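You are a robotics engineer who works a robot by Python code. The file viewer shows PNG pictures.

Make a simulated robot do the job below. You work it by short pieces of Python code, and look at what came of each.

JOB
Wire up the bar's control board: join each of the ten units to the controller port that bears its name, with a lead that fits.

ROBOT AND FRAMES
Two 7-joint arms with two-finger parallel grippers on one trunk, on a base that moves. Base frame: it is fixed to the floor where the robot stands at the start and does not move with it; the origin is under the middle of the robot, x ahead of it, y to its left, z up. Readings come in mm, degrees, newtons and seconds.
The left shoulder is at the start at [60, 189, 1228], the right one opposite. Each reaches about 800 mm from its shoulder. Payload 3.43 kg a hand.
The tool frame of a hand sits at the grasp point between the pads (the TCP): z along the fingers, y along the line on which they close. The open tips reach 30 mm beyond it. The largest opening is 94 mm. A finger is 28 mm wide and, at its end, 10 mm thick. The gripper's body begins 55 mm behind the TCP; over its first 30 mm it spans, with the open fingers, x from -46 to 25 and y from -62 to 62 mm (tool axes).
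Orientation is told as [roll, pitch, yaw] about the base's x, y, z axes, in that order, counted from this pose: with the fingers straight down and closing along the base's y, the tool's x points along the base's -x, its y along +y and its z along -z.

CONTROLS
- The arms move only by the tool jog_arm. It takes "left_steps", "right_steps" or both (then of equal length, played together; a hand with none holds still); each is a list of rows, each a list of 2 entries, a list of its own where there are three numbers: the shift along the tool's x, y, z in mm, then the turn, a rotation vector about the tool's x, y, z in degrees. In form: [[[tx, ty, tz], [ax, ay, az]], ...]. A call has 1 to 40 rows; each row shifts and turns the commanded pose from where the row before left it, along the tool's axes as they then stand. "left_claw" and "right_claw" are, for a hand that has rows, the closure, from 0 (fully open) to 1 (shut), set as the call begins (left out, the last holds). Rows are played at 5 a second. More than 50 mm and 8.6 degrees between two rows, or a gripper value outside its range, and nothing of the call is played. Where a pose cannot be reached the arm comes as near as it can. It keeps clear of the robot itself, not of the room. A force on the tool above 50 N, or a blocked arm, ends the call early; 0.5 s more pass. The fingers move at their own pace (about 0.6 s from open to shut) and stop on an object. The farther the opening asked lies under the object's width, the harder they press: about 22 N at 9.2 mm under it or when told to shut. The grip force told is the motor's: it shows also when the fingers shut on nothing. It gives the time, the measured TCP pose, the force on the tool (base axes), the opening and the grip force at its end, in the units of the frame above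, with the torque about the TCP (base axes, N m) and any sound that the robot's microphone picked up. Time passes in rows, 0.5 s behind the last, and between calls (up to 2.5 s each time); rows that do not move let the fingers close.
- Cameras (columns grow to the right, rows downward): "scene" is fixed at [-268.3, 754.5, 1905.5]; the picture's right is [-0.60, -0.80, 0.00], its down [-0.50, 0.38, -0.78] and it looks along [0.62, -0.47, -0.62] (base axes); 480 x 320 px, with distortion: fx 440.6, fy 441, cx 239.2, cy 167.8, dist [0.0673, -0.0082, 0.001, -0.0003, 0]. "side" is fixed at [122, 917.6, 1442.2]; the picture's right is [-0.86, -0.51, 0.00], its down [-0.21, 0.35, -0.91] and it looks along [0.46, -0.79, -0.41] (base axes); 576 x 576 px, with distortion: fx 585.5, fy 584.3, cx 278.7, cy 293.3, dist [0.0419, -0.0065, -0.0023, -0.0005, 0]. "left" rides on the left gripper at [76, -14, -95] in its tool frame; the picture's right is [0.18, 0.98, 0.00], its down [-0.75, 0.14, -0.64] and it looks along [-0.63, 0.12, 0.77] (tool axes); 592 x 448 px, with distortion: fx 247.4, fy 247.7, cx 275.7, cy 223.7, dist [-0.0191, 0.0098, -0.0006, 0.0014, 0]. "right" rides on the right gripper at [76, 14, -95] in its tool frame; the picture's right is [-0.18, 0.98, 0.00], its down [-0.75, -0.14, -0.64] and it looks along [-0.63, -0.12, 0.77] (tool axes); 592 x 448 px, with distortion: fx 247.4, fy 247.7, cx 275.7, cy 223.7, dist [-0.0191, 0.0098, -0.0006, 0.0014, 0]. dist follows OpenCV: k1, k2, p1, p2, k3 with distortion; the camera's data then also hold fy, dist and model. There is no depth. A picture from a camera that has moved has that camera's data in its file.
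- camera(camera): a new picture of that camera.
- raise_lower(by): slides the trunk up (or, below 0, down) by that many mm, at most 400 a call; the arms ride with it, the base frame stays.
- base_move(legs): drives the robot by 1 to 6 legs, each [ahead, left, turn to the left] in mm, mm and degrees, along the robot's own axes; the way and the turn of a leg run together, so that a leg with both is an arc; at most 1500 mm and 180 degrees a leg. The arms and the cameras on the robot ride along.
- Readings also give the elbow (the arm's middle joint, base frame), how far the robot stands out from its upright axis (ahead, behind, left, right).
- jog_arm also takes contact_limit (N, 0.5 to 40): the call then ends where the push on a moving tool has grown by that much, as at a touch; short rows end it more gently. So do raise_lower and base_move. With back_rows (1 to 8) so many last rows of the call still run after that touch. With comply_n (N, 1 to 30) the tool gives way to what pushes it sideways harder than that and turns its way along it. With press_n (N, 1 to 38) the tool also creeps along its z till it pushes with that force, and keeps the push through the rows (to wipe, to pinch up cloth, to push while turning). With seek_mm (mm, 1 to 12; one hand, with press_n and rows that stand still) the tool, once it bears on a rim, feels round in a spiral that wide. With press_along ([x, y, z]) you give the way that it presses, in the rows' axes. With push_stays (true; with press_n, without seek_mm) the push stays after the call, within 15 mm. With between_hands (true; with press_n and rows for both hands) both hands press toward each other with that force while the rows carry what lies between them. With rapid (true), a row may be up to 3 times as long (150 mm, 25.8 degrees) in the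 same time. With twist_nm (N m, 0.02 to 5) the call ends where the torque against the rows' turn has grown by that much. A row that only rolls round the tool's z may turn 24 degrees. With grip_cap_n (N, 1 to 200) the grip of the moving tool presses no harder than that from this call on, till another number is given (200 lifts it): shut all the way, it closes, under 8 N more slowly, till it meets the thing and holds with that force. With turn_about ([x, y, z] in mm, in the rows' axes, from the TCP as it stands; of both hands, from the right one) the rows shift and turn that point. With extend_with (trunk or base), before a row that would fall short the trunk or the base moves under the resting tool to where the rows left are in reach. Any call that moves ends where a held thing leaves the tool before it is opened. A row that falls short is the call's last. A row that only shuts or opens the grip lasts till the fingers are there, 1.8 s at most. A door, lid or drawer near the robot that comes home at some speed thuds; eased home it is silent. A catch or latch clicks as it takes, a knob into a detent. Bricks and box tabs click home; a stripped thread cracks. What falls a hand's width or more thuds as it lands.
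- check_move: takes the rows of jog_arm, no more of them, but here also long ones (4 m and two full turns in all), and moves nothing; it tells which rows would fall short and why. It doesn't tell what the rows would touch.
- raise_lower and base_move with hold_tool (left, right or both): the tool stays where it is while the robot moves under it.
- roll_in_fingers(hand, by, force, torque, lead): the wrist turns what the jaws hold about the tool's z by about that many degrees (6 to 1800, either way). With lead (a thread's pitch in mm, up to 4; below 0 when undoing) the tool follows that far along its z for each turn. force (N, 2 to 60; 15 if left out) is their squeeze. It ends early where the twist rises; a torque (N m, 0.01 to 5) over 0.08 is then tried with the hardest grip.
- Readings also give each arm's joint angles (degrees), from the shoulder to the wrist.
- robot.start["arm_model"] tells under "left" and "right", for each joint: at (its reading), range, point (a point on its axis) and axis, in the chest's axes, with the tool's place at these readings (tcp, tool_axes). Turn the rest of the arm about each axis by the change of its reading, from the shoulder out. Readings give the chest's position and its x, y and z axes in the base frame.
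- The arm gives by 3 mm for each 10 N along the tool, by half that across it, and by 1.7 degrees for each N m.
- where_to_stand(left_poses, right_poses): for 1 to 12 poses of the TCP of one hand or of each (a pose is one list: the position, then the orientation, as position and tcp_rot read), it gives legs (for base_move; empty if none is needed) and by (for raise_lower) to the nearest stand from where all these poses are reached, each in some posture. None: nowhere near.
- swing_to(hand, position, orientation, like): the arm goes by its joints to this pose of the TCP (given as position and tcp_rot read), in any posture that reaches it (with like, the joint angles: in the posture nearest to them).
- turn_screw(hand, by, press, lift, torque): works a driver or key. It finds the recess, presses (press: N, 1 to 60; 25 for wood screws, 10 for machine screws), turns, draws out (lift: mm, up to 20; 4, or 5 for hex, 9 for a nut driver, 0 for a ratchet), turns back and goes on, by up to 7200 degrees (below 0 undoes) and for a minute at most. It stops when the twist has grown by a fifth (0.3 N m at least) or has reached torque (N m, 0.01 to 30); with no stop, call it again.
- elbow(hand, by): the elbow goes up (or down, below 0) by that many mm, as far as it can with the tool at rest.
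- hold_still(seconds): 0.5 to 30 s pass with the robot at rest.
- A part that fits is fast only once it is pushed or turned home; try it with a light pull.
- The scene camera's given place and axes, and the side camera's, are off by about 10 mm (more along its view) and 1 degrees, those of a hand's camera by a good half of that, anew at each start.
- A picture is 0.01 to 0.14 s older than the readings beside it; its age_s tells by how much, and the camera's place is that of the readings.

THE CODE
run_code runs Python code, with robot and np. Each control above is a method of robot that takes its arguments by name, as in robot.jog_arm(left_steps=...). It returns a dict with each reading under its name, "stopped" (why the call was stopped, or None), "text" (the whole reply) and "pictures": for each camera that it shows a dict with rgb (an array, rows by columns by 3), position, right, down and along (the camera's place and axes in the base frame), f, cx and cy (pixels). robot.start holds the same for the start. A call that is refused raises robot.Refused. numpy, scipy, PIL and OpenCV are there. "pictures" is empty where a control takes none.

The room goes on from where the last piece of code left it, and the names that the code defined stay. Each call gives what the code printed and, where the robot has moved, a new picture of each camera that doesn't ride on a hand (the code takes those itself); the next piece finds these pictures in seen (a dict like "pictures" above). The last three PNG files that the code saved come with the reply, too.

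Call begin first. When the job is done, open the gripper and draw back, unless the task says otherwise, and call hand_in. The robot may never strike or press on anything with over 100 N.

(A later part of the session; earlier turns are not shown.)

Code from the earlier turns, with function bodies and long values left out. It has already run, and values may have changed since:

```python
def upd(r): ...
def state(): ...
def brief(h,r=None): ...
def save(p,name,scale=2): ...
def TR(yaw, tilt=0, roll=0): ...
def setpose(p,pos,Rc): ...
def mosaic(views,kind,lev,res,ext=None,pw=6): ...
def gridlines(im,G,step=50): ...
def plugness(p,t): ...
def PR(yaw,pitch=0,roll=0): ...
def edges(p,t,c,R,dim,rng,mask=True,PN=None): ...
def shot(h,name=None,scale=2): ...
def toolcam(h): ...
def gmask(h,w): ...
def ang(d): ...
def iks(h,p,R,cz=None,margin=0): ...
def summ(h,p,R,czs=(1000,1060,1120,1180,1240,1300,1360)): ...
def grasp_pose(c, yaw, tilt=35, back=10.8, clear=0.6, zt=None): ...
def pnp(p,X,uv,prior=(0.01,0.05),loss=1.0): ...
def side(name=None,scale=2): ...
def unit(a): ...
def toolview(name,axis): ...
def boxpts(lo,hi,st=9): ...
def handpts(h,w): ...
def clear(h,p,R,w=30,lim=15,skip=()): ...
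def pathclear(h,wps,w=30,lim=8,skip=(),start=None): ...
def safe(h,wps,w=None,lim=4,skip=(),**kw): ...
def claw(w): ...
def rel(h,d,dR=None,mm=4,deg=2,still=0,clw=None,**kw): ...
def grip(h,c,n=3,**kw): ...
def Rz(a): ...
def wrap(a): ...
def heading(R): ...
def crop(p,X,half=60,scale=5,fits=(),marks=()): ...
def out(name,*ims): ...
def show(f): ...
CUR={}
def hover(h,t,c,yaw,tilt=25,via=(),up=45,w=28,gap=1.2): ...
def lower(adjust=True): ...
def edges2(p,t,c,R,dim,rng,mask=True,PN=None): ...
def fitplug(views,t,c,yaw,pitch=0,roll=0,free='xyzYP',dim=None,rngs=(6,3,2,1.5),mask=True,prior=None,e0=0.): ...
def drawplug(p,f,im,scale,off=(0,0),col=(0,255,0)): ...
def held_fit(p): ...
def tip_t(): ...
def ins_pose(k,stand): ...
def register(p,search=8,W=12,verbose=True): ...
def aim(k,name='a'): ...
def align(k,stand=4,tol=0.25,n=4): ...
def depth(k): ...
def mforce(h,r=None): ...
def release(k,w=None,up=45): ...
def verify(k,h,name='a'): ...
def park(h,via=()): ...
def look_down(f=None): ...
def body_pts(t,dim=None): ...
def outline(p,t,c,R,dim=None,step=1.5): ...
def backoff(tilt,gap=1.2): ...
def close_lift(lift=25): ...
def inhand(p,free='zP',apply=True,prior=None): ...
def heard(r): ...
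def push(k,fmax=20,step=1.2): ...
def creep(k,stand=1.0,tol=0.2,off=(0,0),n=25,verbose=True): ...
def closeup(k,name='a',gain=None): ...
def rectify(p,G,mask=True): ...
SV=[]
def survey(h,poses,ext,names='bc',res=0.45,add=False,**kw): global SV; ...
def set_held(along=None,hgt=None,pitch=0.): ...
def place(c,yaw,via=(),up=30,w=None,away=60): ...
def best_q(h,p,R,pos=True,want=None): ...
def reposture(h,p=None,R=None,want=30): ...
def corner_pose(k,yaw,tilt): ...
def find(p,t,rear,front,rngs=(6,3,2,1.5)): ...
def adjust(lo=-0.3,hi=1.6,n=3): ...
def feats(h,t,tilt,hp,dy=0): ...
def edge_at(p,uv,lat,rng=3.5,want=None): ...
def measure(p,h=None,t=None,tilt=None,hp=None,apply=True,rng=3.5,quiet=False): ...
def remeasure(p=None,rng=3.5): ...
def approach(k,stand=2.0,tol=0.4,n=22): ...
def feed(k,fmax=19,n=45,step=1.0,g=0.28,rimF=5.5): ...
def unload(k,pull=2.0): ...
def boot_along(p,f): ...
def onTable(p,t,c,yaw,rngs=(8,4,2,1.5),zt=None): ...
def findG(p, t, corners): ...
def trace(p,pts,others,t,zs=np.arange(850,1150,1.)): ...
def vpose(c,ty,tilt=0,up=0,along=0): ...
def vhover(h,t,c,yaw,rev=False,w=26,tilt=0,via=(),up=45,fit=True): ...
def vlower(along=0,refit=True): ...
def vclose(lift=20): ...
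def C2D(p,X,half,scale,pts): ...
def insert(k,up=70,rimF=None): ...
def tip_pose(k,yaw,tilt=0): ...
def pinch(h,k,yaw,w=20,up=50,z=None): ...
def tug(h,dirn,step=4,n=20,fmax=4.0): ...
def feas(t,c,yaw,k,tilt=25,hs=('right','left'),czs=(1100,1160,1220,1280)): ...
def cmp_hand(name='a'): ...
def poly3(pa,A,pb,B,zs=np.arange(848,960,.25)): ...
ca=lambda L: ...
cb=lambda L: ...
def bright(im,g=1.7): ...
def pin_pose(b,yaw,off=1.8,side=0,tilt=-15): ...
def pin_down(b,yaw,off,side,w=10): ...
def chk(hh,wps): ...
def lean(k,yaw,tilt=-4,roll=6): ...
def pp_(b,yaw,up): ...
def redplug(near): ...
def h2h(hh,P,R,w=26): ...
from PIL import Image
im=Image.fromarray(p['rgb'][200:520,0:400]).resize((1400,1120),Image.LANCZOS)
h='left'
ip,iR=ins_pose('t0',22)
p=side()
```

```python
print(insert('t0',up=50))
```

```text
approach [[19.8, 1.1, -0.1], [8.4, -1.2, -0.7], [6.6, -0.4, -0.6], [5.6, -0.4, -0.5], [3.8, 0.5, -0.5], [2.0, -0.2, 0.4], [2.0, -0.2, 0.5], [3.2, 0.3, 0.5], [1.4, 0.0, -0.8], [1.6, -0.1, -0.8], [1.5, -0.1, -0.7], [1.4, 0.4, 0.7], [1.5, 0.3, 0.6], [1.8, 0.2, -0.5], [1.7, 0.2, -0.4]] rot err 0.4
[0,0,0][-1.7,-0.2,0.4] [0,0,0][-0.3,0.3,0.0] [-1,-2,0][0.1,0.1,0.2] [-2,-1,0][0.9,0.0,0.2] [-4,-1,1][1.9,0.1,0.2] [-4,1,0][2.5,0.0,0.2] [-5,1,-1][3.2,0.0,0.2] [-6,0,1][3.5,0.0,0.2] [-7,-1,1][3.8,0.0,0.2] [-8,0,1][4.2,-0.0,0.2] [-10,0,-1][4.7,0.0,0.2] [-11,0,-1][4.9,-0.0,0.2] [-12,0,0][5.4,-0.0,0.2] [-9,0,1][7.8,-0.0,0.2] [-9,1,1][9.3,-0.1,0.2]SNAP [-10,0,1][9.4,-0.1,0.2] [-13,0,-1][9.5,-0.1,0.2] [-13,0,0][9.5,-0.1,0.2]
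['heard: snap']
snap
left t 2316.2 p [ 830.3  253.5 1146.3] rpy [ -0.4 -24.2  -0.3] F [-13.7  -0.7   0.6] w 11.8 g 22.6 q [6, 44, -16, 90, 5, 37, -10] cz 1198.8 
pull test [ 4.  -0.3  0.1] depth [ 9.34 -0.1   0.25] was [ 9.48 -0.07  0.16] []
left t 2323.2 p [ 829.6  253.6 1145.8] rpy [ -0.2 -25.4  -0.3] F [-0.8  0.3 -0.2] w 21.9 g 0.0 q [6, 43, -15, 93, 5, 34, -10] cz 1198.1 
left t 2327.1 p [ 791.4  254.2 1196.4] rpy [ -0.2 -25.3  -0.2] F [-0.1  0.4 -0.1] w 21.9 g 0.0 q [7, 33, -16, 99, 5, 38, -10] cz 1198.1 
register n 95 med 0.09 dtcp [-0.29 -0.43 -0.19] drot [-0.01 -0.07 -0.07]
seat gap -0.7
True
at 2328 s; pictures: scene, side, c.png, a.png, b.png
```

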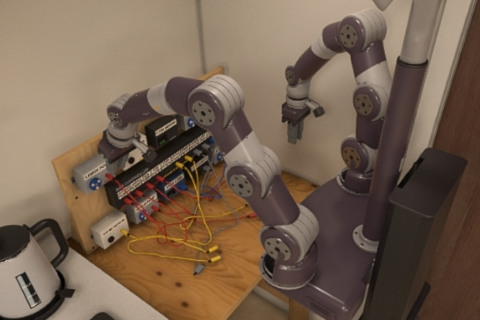

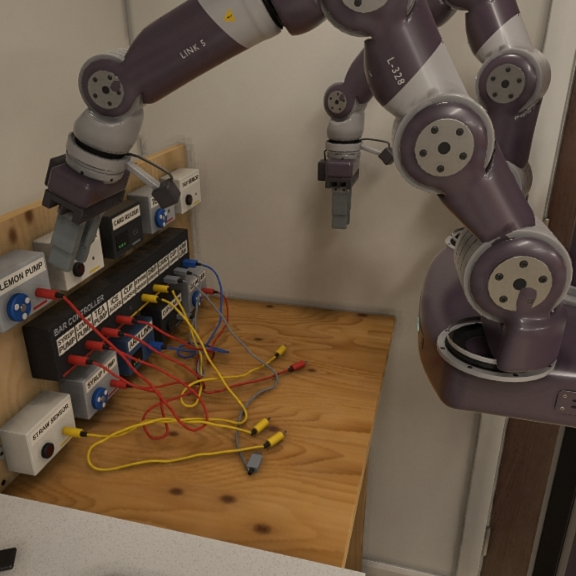

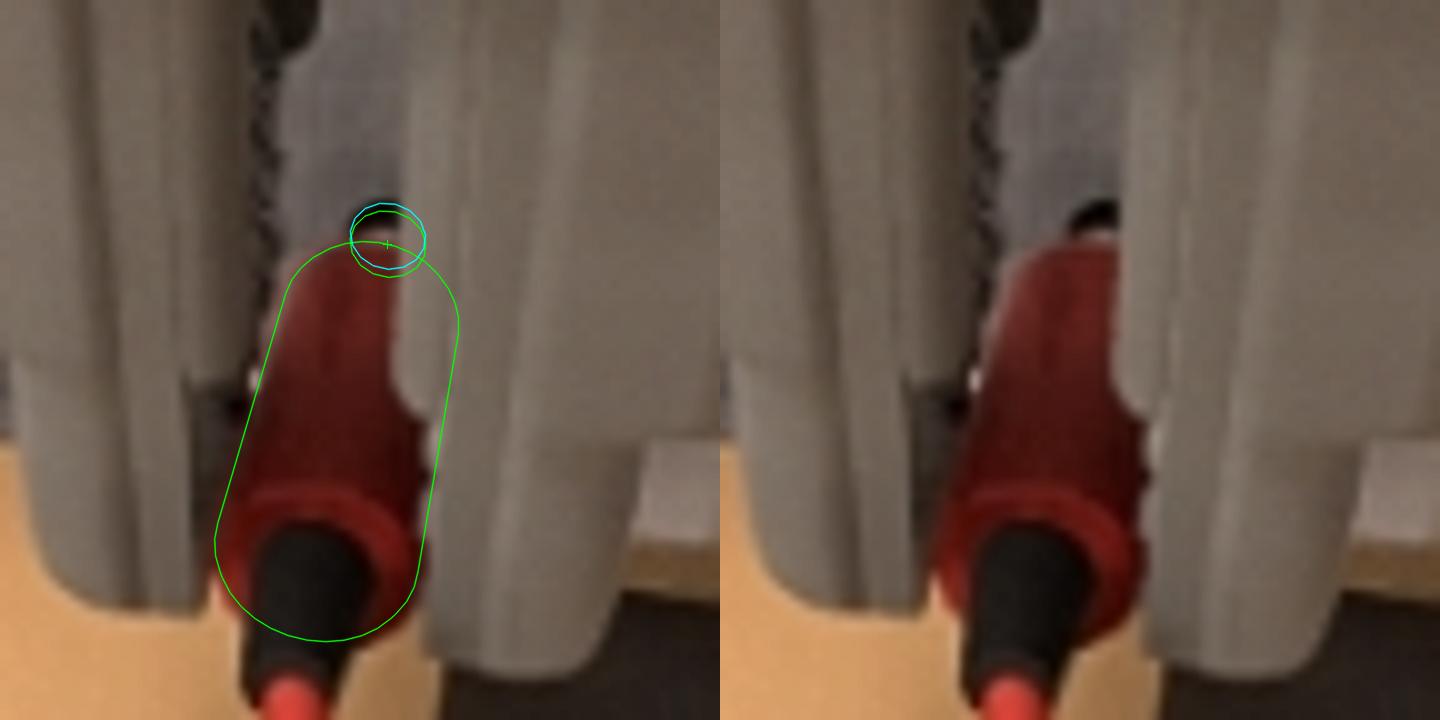

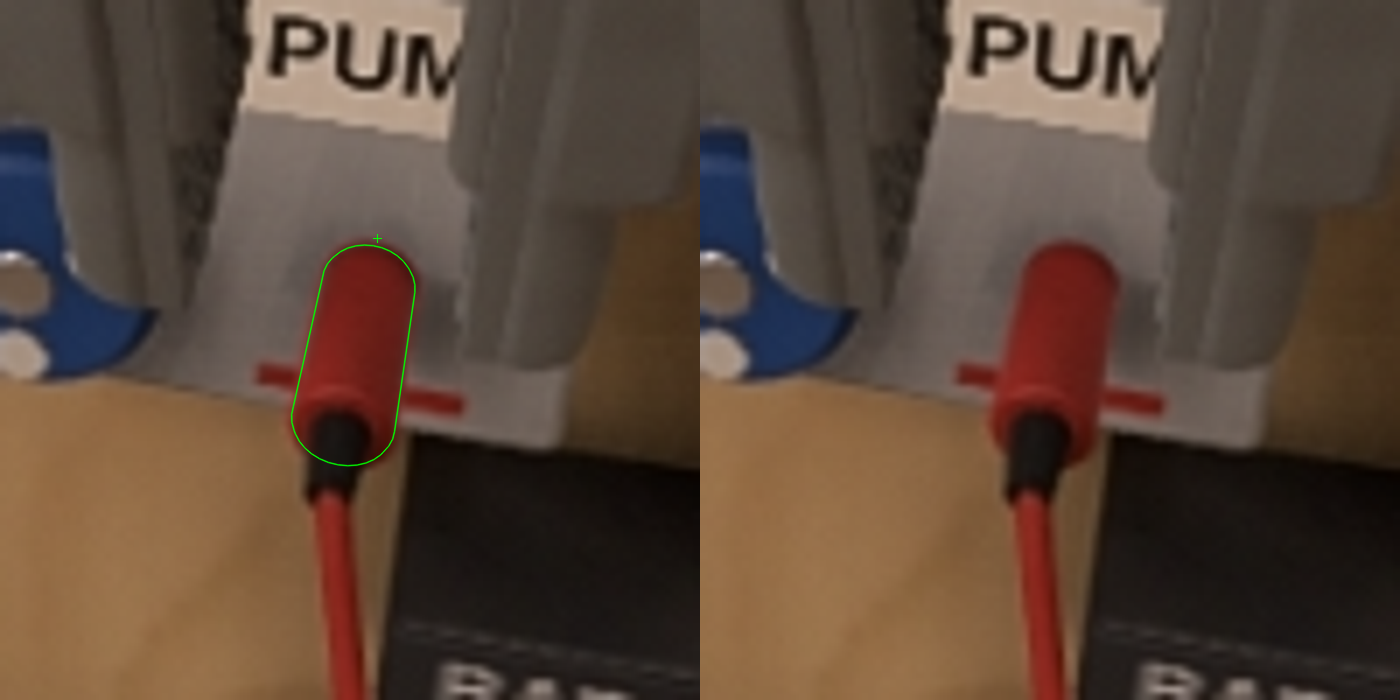

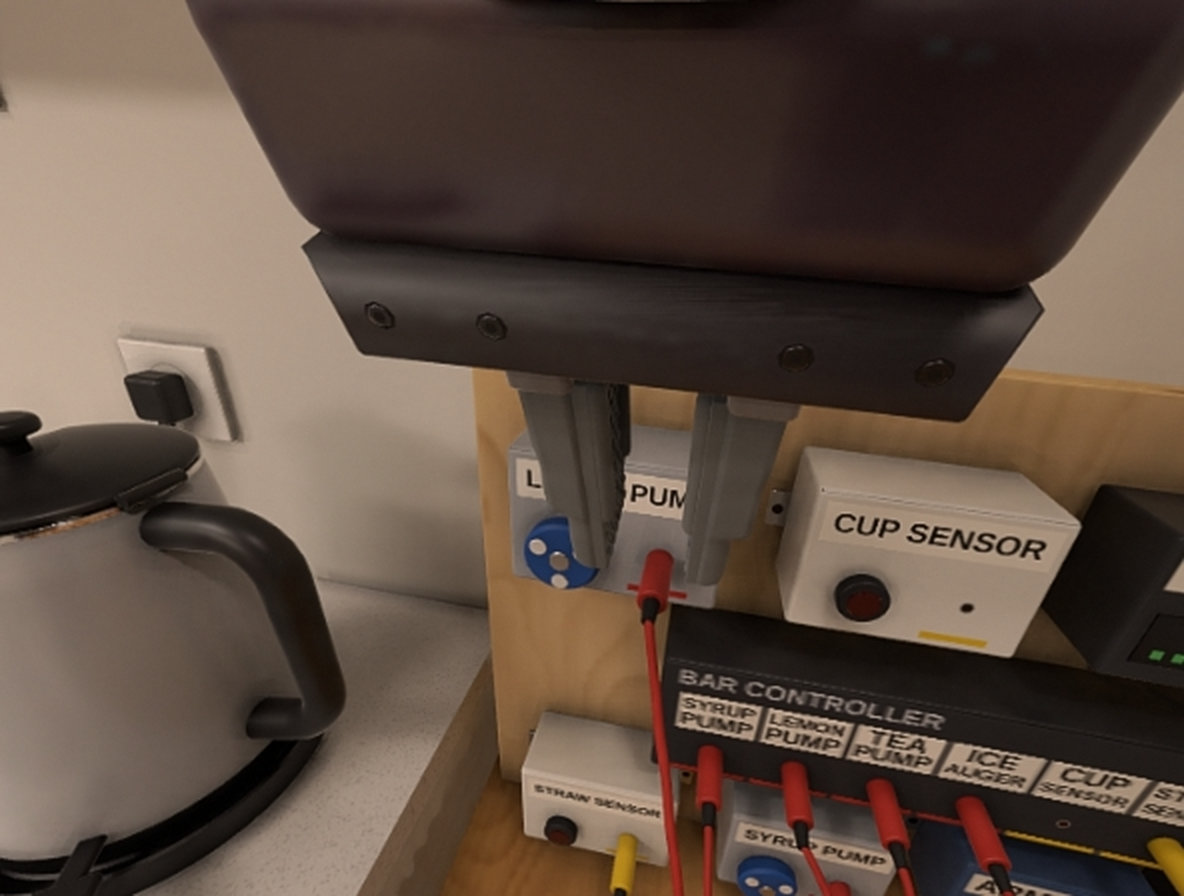

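```python
safe(h,[([680,240,1190],TR(0,15)),([600,200,1120],TR(0,0))],contact_limit=3,mm=25)
r=upd(robot.raise_lower(by=-60)); brief(h)
survey(h,[([590,190,1020],TR(0,-5)),([590,60,1020],TR(0,-5))],(480,860,-120,340),names='cb',res=0.4)
```

```text
left t 2337.2 p [ 600.2  198.2 1120.8] rpy [0.2 0.1 0.1] F [-0.8  1.1 -0.6] w 21.9 g 0.0 q [-1, 17, -7, 126, 0, 43, 2] cz 1199.1 
left t 2338.5 p [ 599.3  198.  1062.6] rpy [0.1 0.1 0.1] F [ 0.6 -0.5 -0.3] w 21.9 g 0.1 q [-1, 17, -7, 126, 0, 43, 2] cz 1139.1 
[871, 872]
left t 2342.0 p [ 591.    59.8 1019.2] rpy [ 0.1  5.2 -0.3] F [0.4 0.3 0.1] w 93.9 g 0.1 q [-24, 26, -4, 119, 3, 43, 22] cz 1139.3
at 2342 s; pictures: scene, side, c.png, b.png, a.png
```

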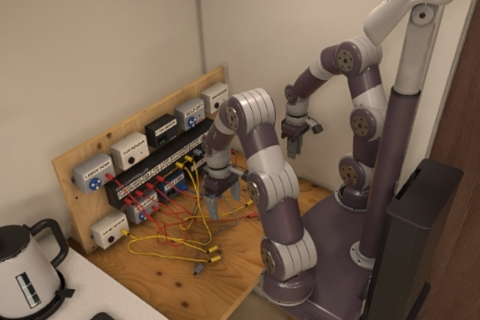

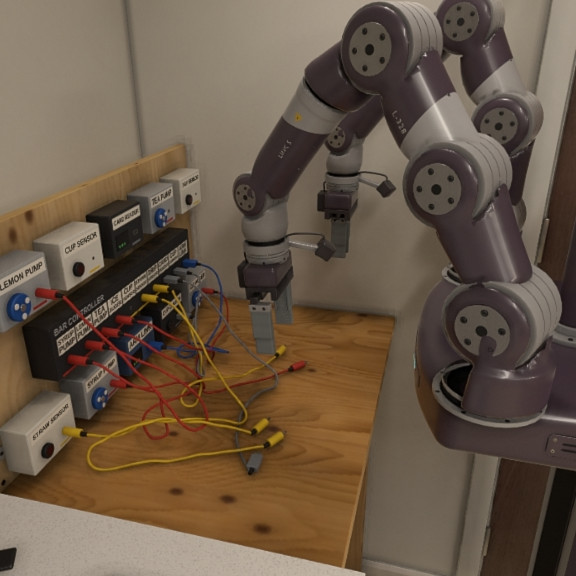

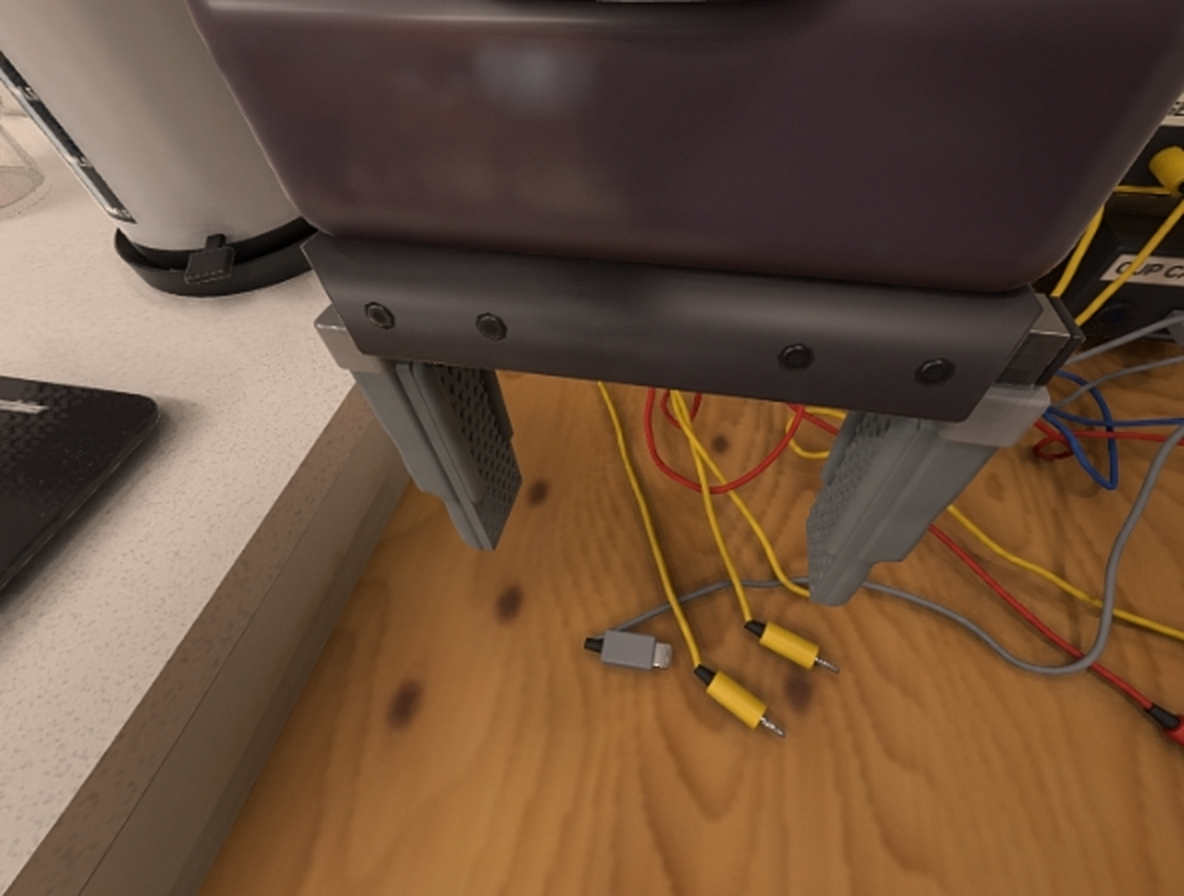

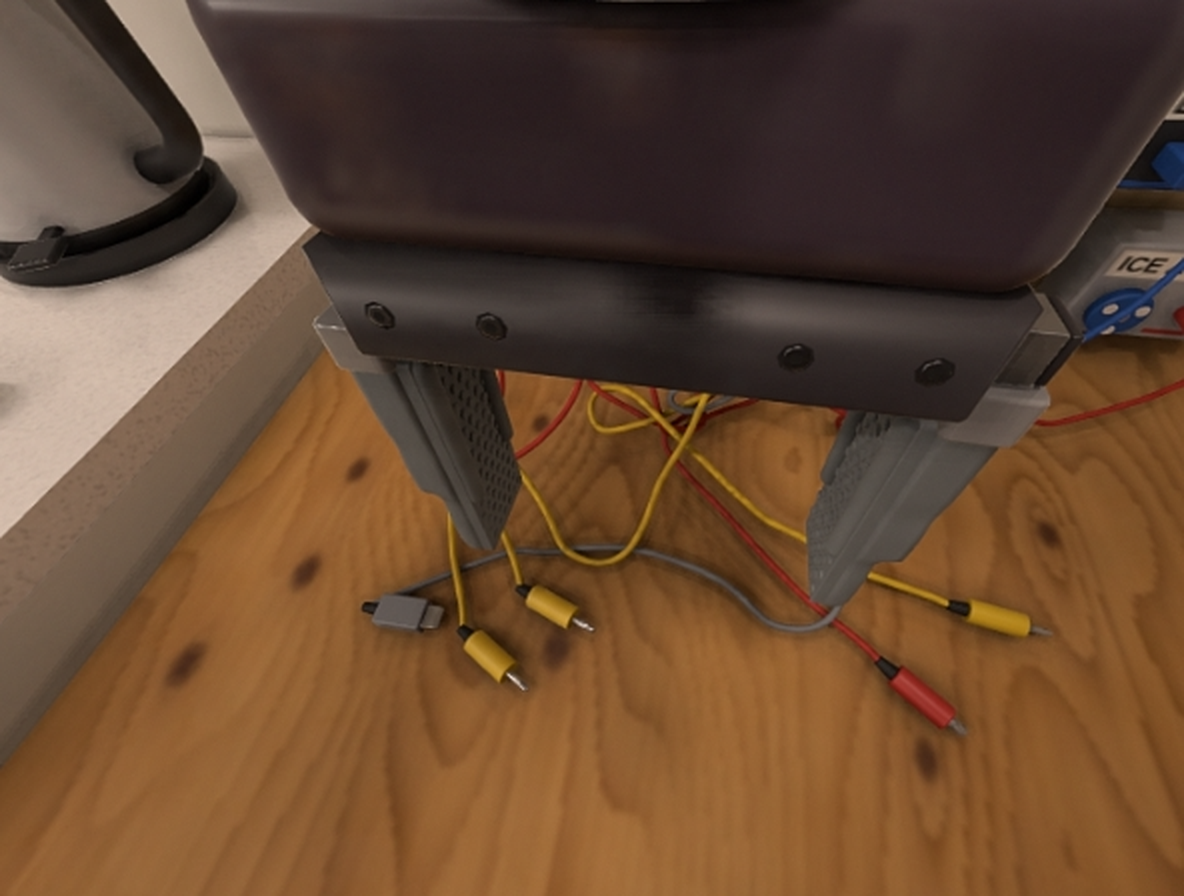

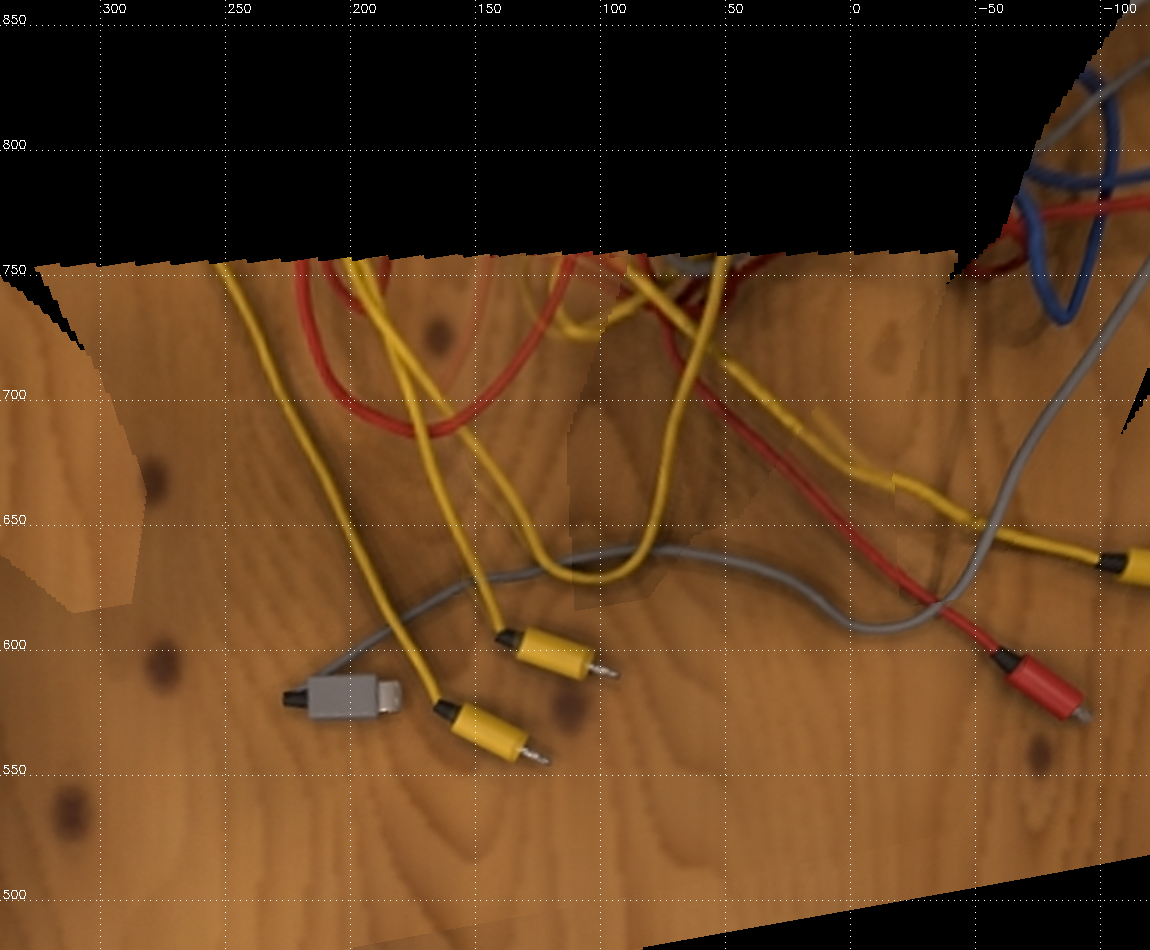

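```python
f=onTable(SV[0],'Y',[598,119],-110); print(show(f))
feas('Y',f['c'],f['yaw'],'c4',hs=('left',),czs=(1100,1140,1180))
CUR['name']='P1'
hover(h,'Y',f['c'],f['yaw'],25,via=[([580,100,1000],TR(-50,10))],w=22,up=45)
```

```text
c [598.  118.6 856.2] yaw -109.1 pitch 0.0 rms 0.09 n [(871, 0.77)]
left grasp  | 1100: q6 35..50 q5 35 q7 -140 | 1140: q6 31..50 q5 38 q7 -143 | 1180: q6 28..47 q5 42 q7 -148 []
left c4  | 1100: q6 38..51 q5 -11 q7 26 | 1140: q6 32..51 q5 -12 q7 27 | 1180: q6 27..48 q5 -13 q7 29 [(1.4, 'finger', 'ctrl'), (10.4, 'block', 'ut2')]
clear [(1.1, 'finger', 'table')]
left t 2346.4 p [602.4 129.6 927.7] rpy [   0.3  -24.8 -109.5] F [-0.9  0.5 -0.9] w 22.5 g 0.0 q [1, 29, 21, 109, 41, 37, -147] cz 1141.4 
c [597.7 118.6 856.2] yaw -109.8 pitch 0.0 rms 0.41 n [(873, 0.73)]
at 2347 s; pictures: scene, side, a.png, b.png
```

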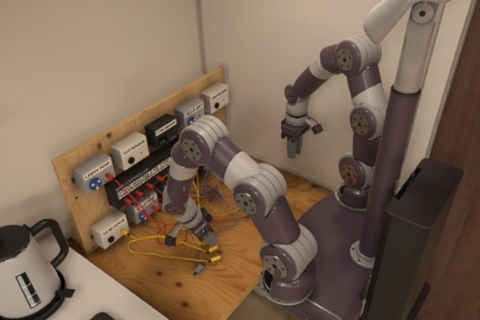

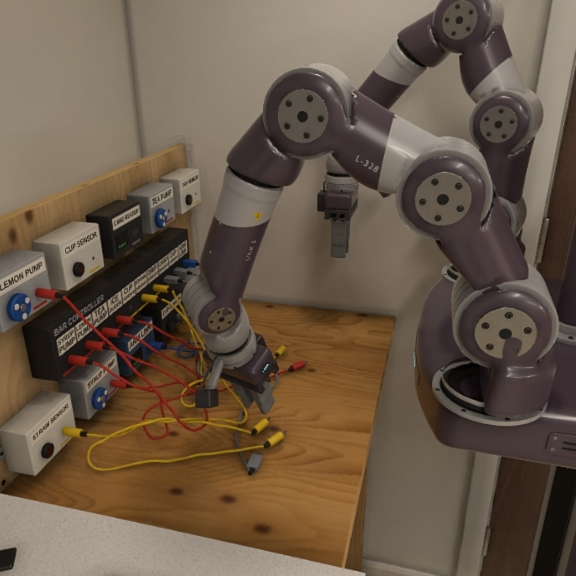

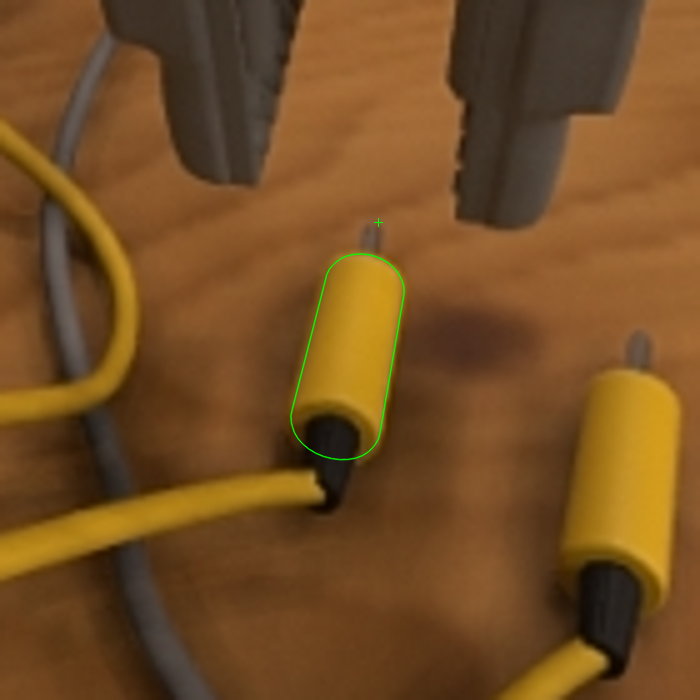

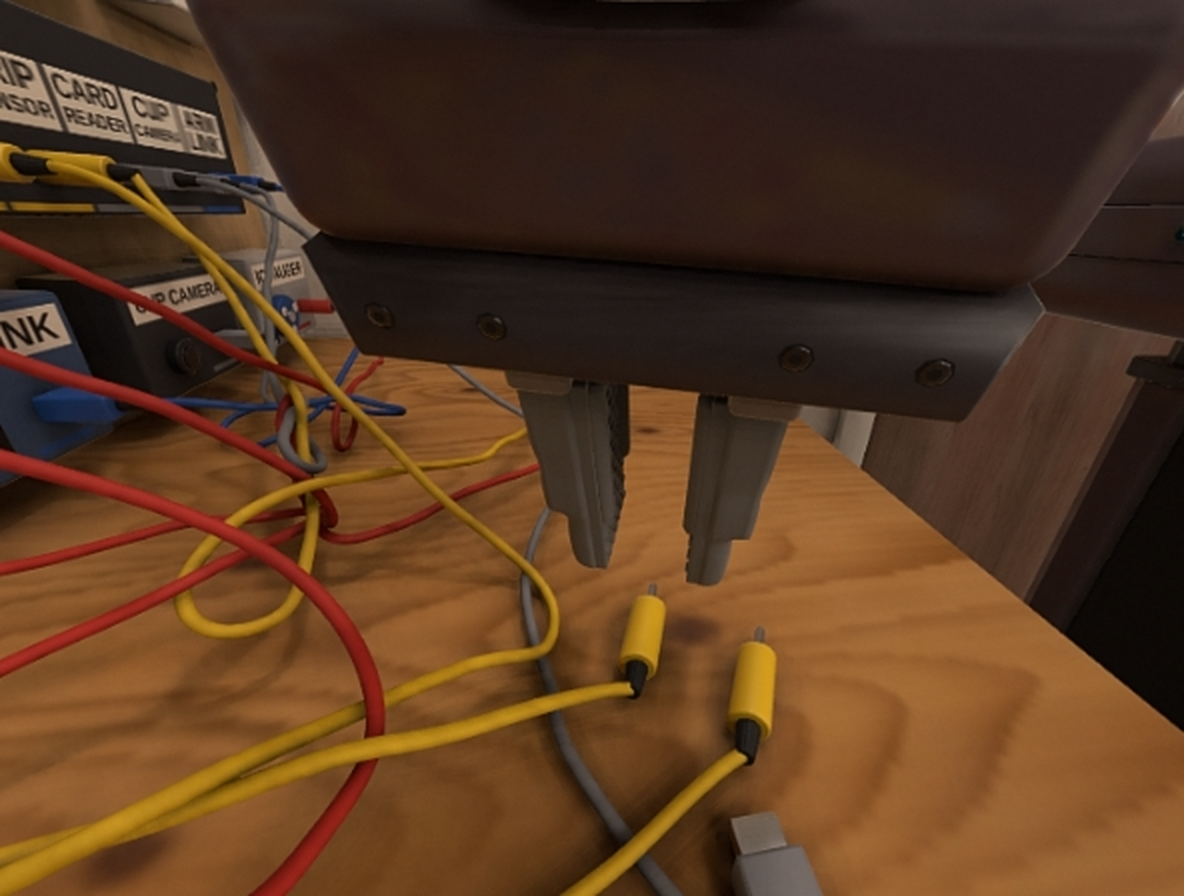

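```python
lower(); adjust()
```

```text
16 up c [596.8 117.9 856.2] yaw -109.8 pitch 0.0 rms 0.53 n [(874, 0.53)]
left t 2352.4 p [603.8 129.4 884.3] rpy [   0.   -24.9 -109.7] F [-0.2 -0.5 -0.4] w 22.5 g 0.1 q [1, 35, 24, 105, 46, 33, -153] cz 1141.4 STOP: stopped in row 8 (left hand): the force on the tool changed by as much as was asked; the commanded pose now lies on the row's line, as far along as the tool got
corner z 0.4
c [598.7 120.3 857.6] yaw -105.9 pitch 0.0 rms 0.50 n [(875, 0.2)]
plug middle from corner: along 10.2 (want 12.8) side -1.3 up 7.0 yaw diff 3.8
corner z 0.1
c [599.  120.4 857.2] yaw -107.7 pitch 0.0 rms 0.65 n [(876, 0.22)]
plug middle from corner: along 13.0 (want 12.8) side 0.2 up 7.0 yaw diff 2.0
at 2357 s; pictures: scene, side, a.png
```

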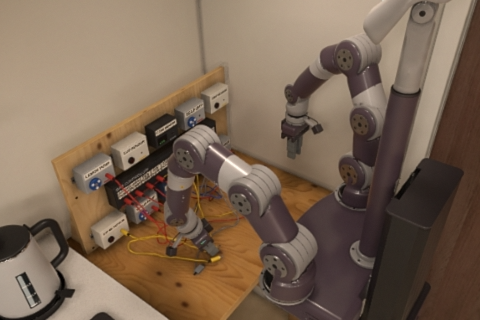

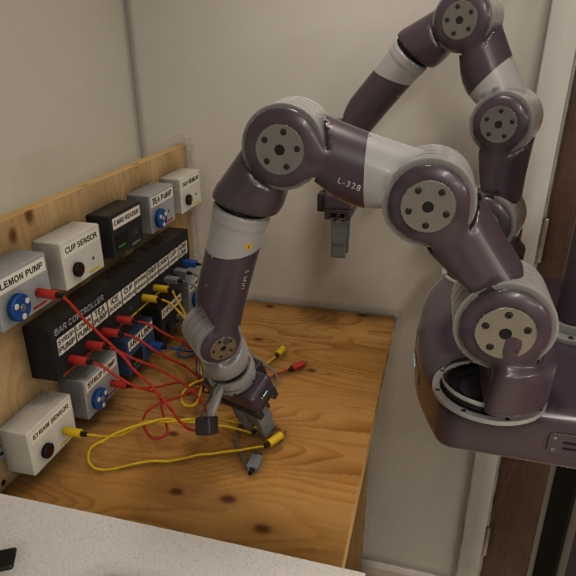

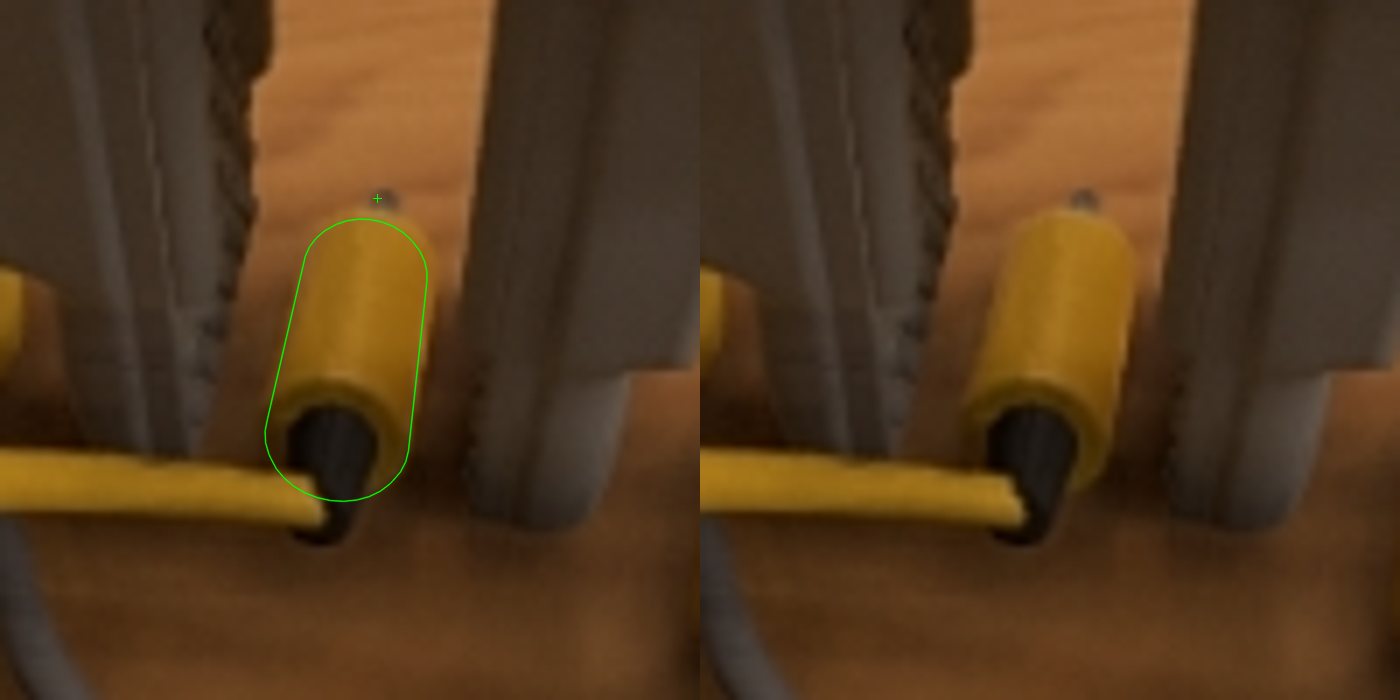

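```python
close_lift(25); print(CUR['hp'], CUR['e'])
```

```text
left t 2358.1 p [602.9 131.4 883. ] rpy [  -0.1  -25.  -109.7] F [ 0.6 -0.2  3.1] w 11.8 g 21.5 q [2, 35, 25, 105, 46, 34, -153] cz 1141.4 
left t 2360.8 p [603.1 131.  907.5] rpy [   0.   -24.9 -109.7] F [0.1 0.2 0.2] w 11.8 g 21.9 q [2, 32, 23, 107, 42, 36, -150] cz 1141.4 
(np.float64(12.980228927109302), np.float64(7.0499999999999545), 0.0) [12.98  0.16  7.05]
at 2361 s; pictures: scene, side, a.png, b.png
```

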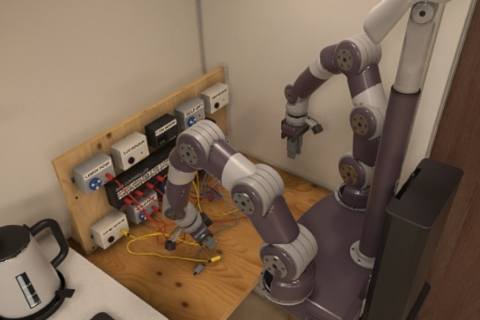

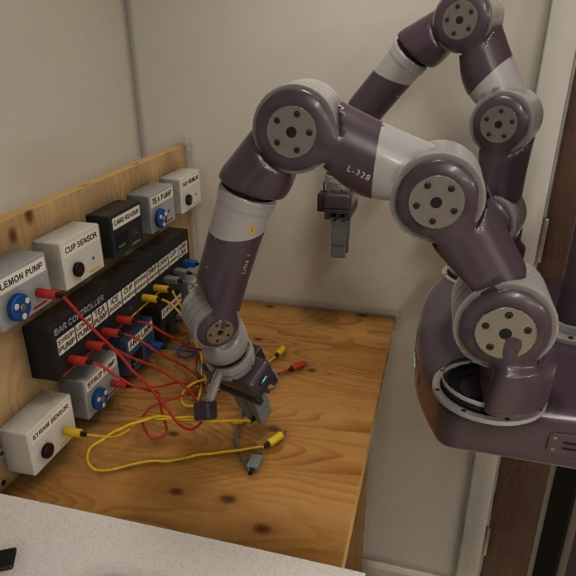

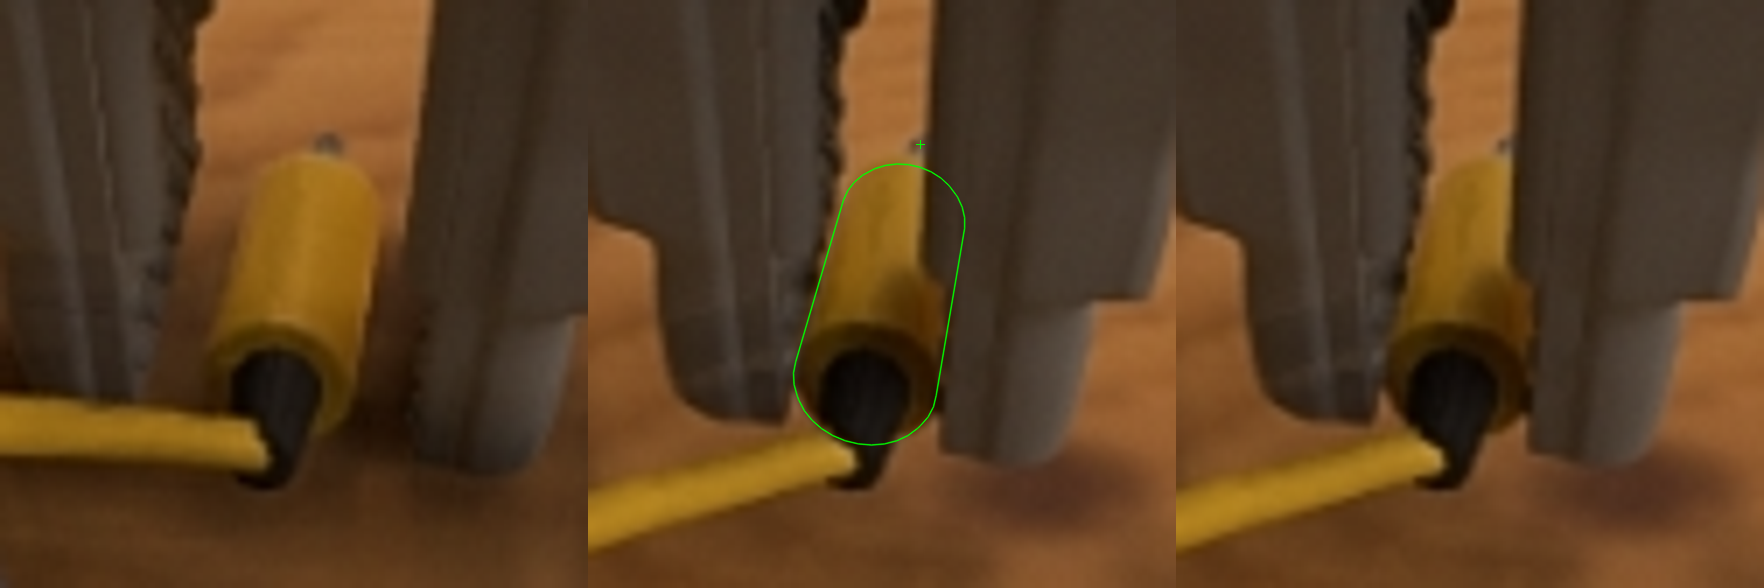

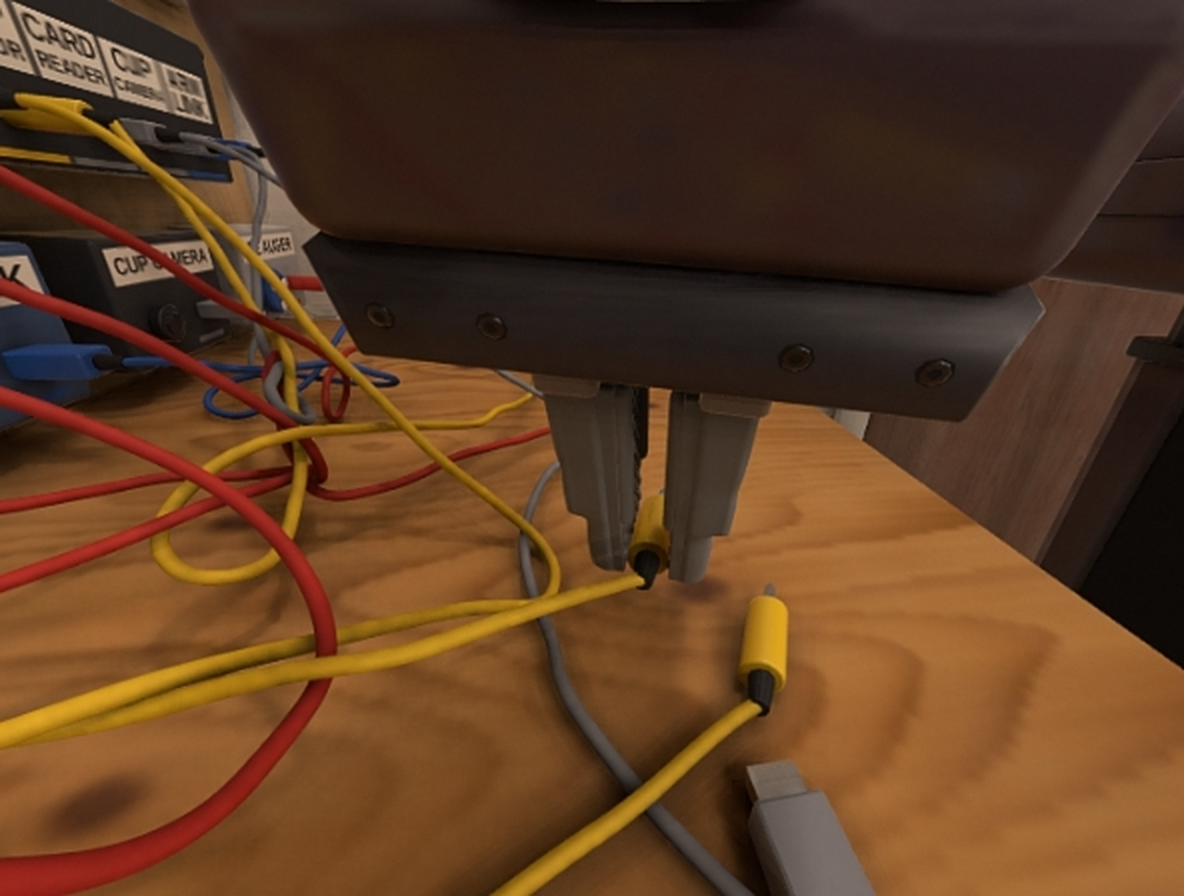

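```python
ip,iR=ins_pose('c4',22); print(ip.round(1))
safe(h,[([615,115,975],TR(-70,25)),([690,70,1025],TR(-25,25)),(ip-[25,0,-6],iR),(ip,iR)],contact_limit=3,mm=20); state(); aim('c4','c'); cmp_hand(); save(CUR['pic'],'b'); measure(CUR['pic'],apply=False)
```

```text
[ 794.4   34.2 1022.1]
left t 2372.5 p [ 795.5   35.1 1023.3] rpy [ -0.1 -25.1  -0.3] F [-0.3 -0.4  0.3] w 11.8 g 22.2 q [-21, 46, -11, 96, -20, 26, 37] cz 1141.4 
register n 84 med 0.11 dtcp [-0.14 -0.77 -0.26] drot [-0.04  0.02 -0.09]
socket - tip [21.45 -0.37  0.1 ] axis yaw -0.4 pitch -0.0
measure: h 8.87 pitch 4.3 (was 7.05 0.0) contrast 38 37  tip dz 3.90
at 2373 s; pictures: scene, side, c.png, a.png, b.png
```

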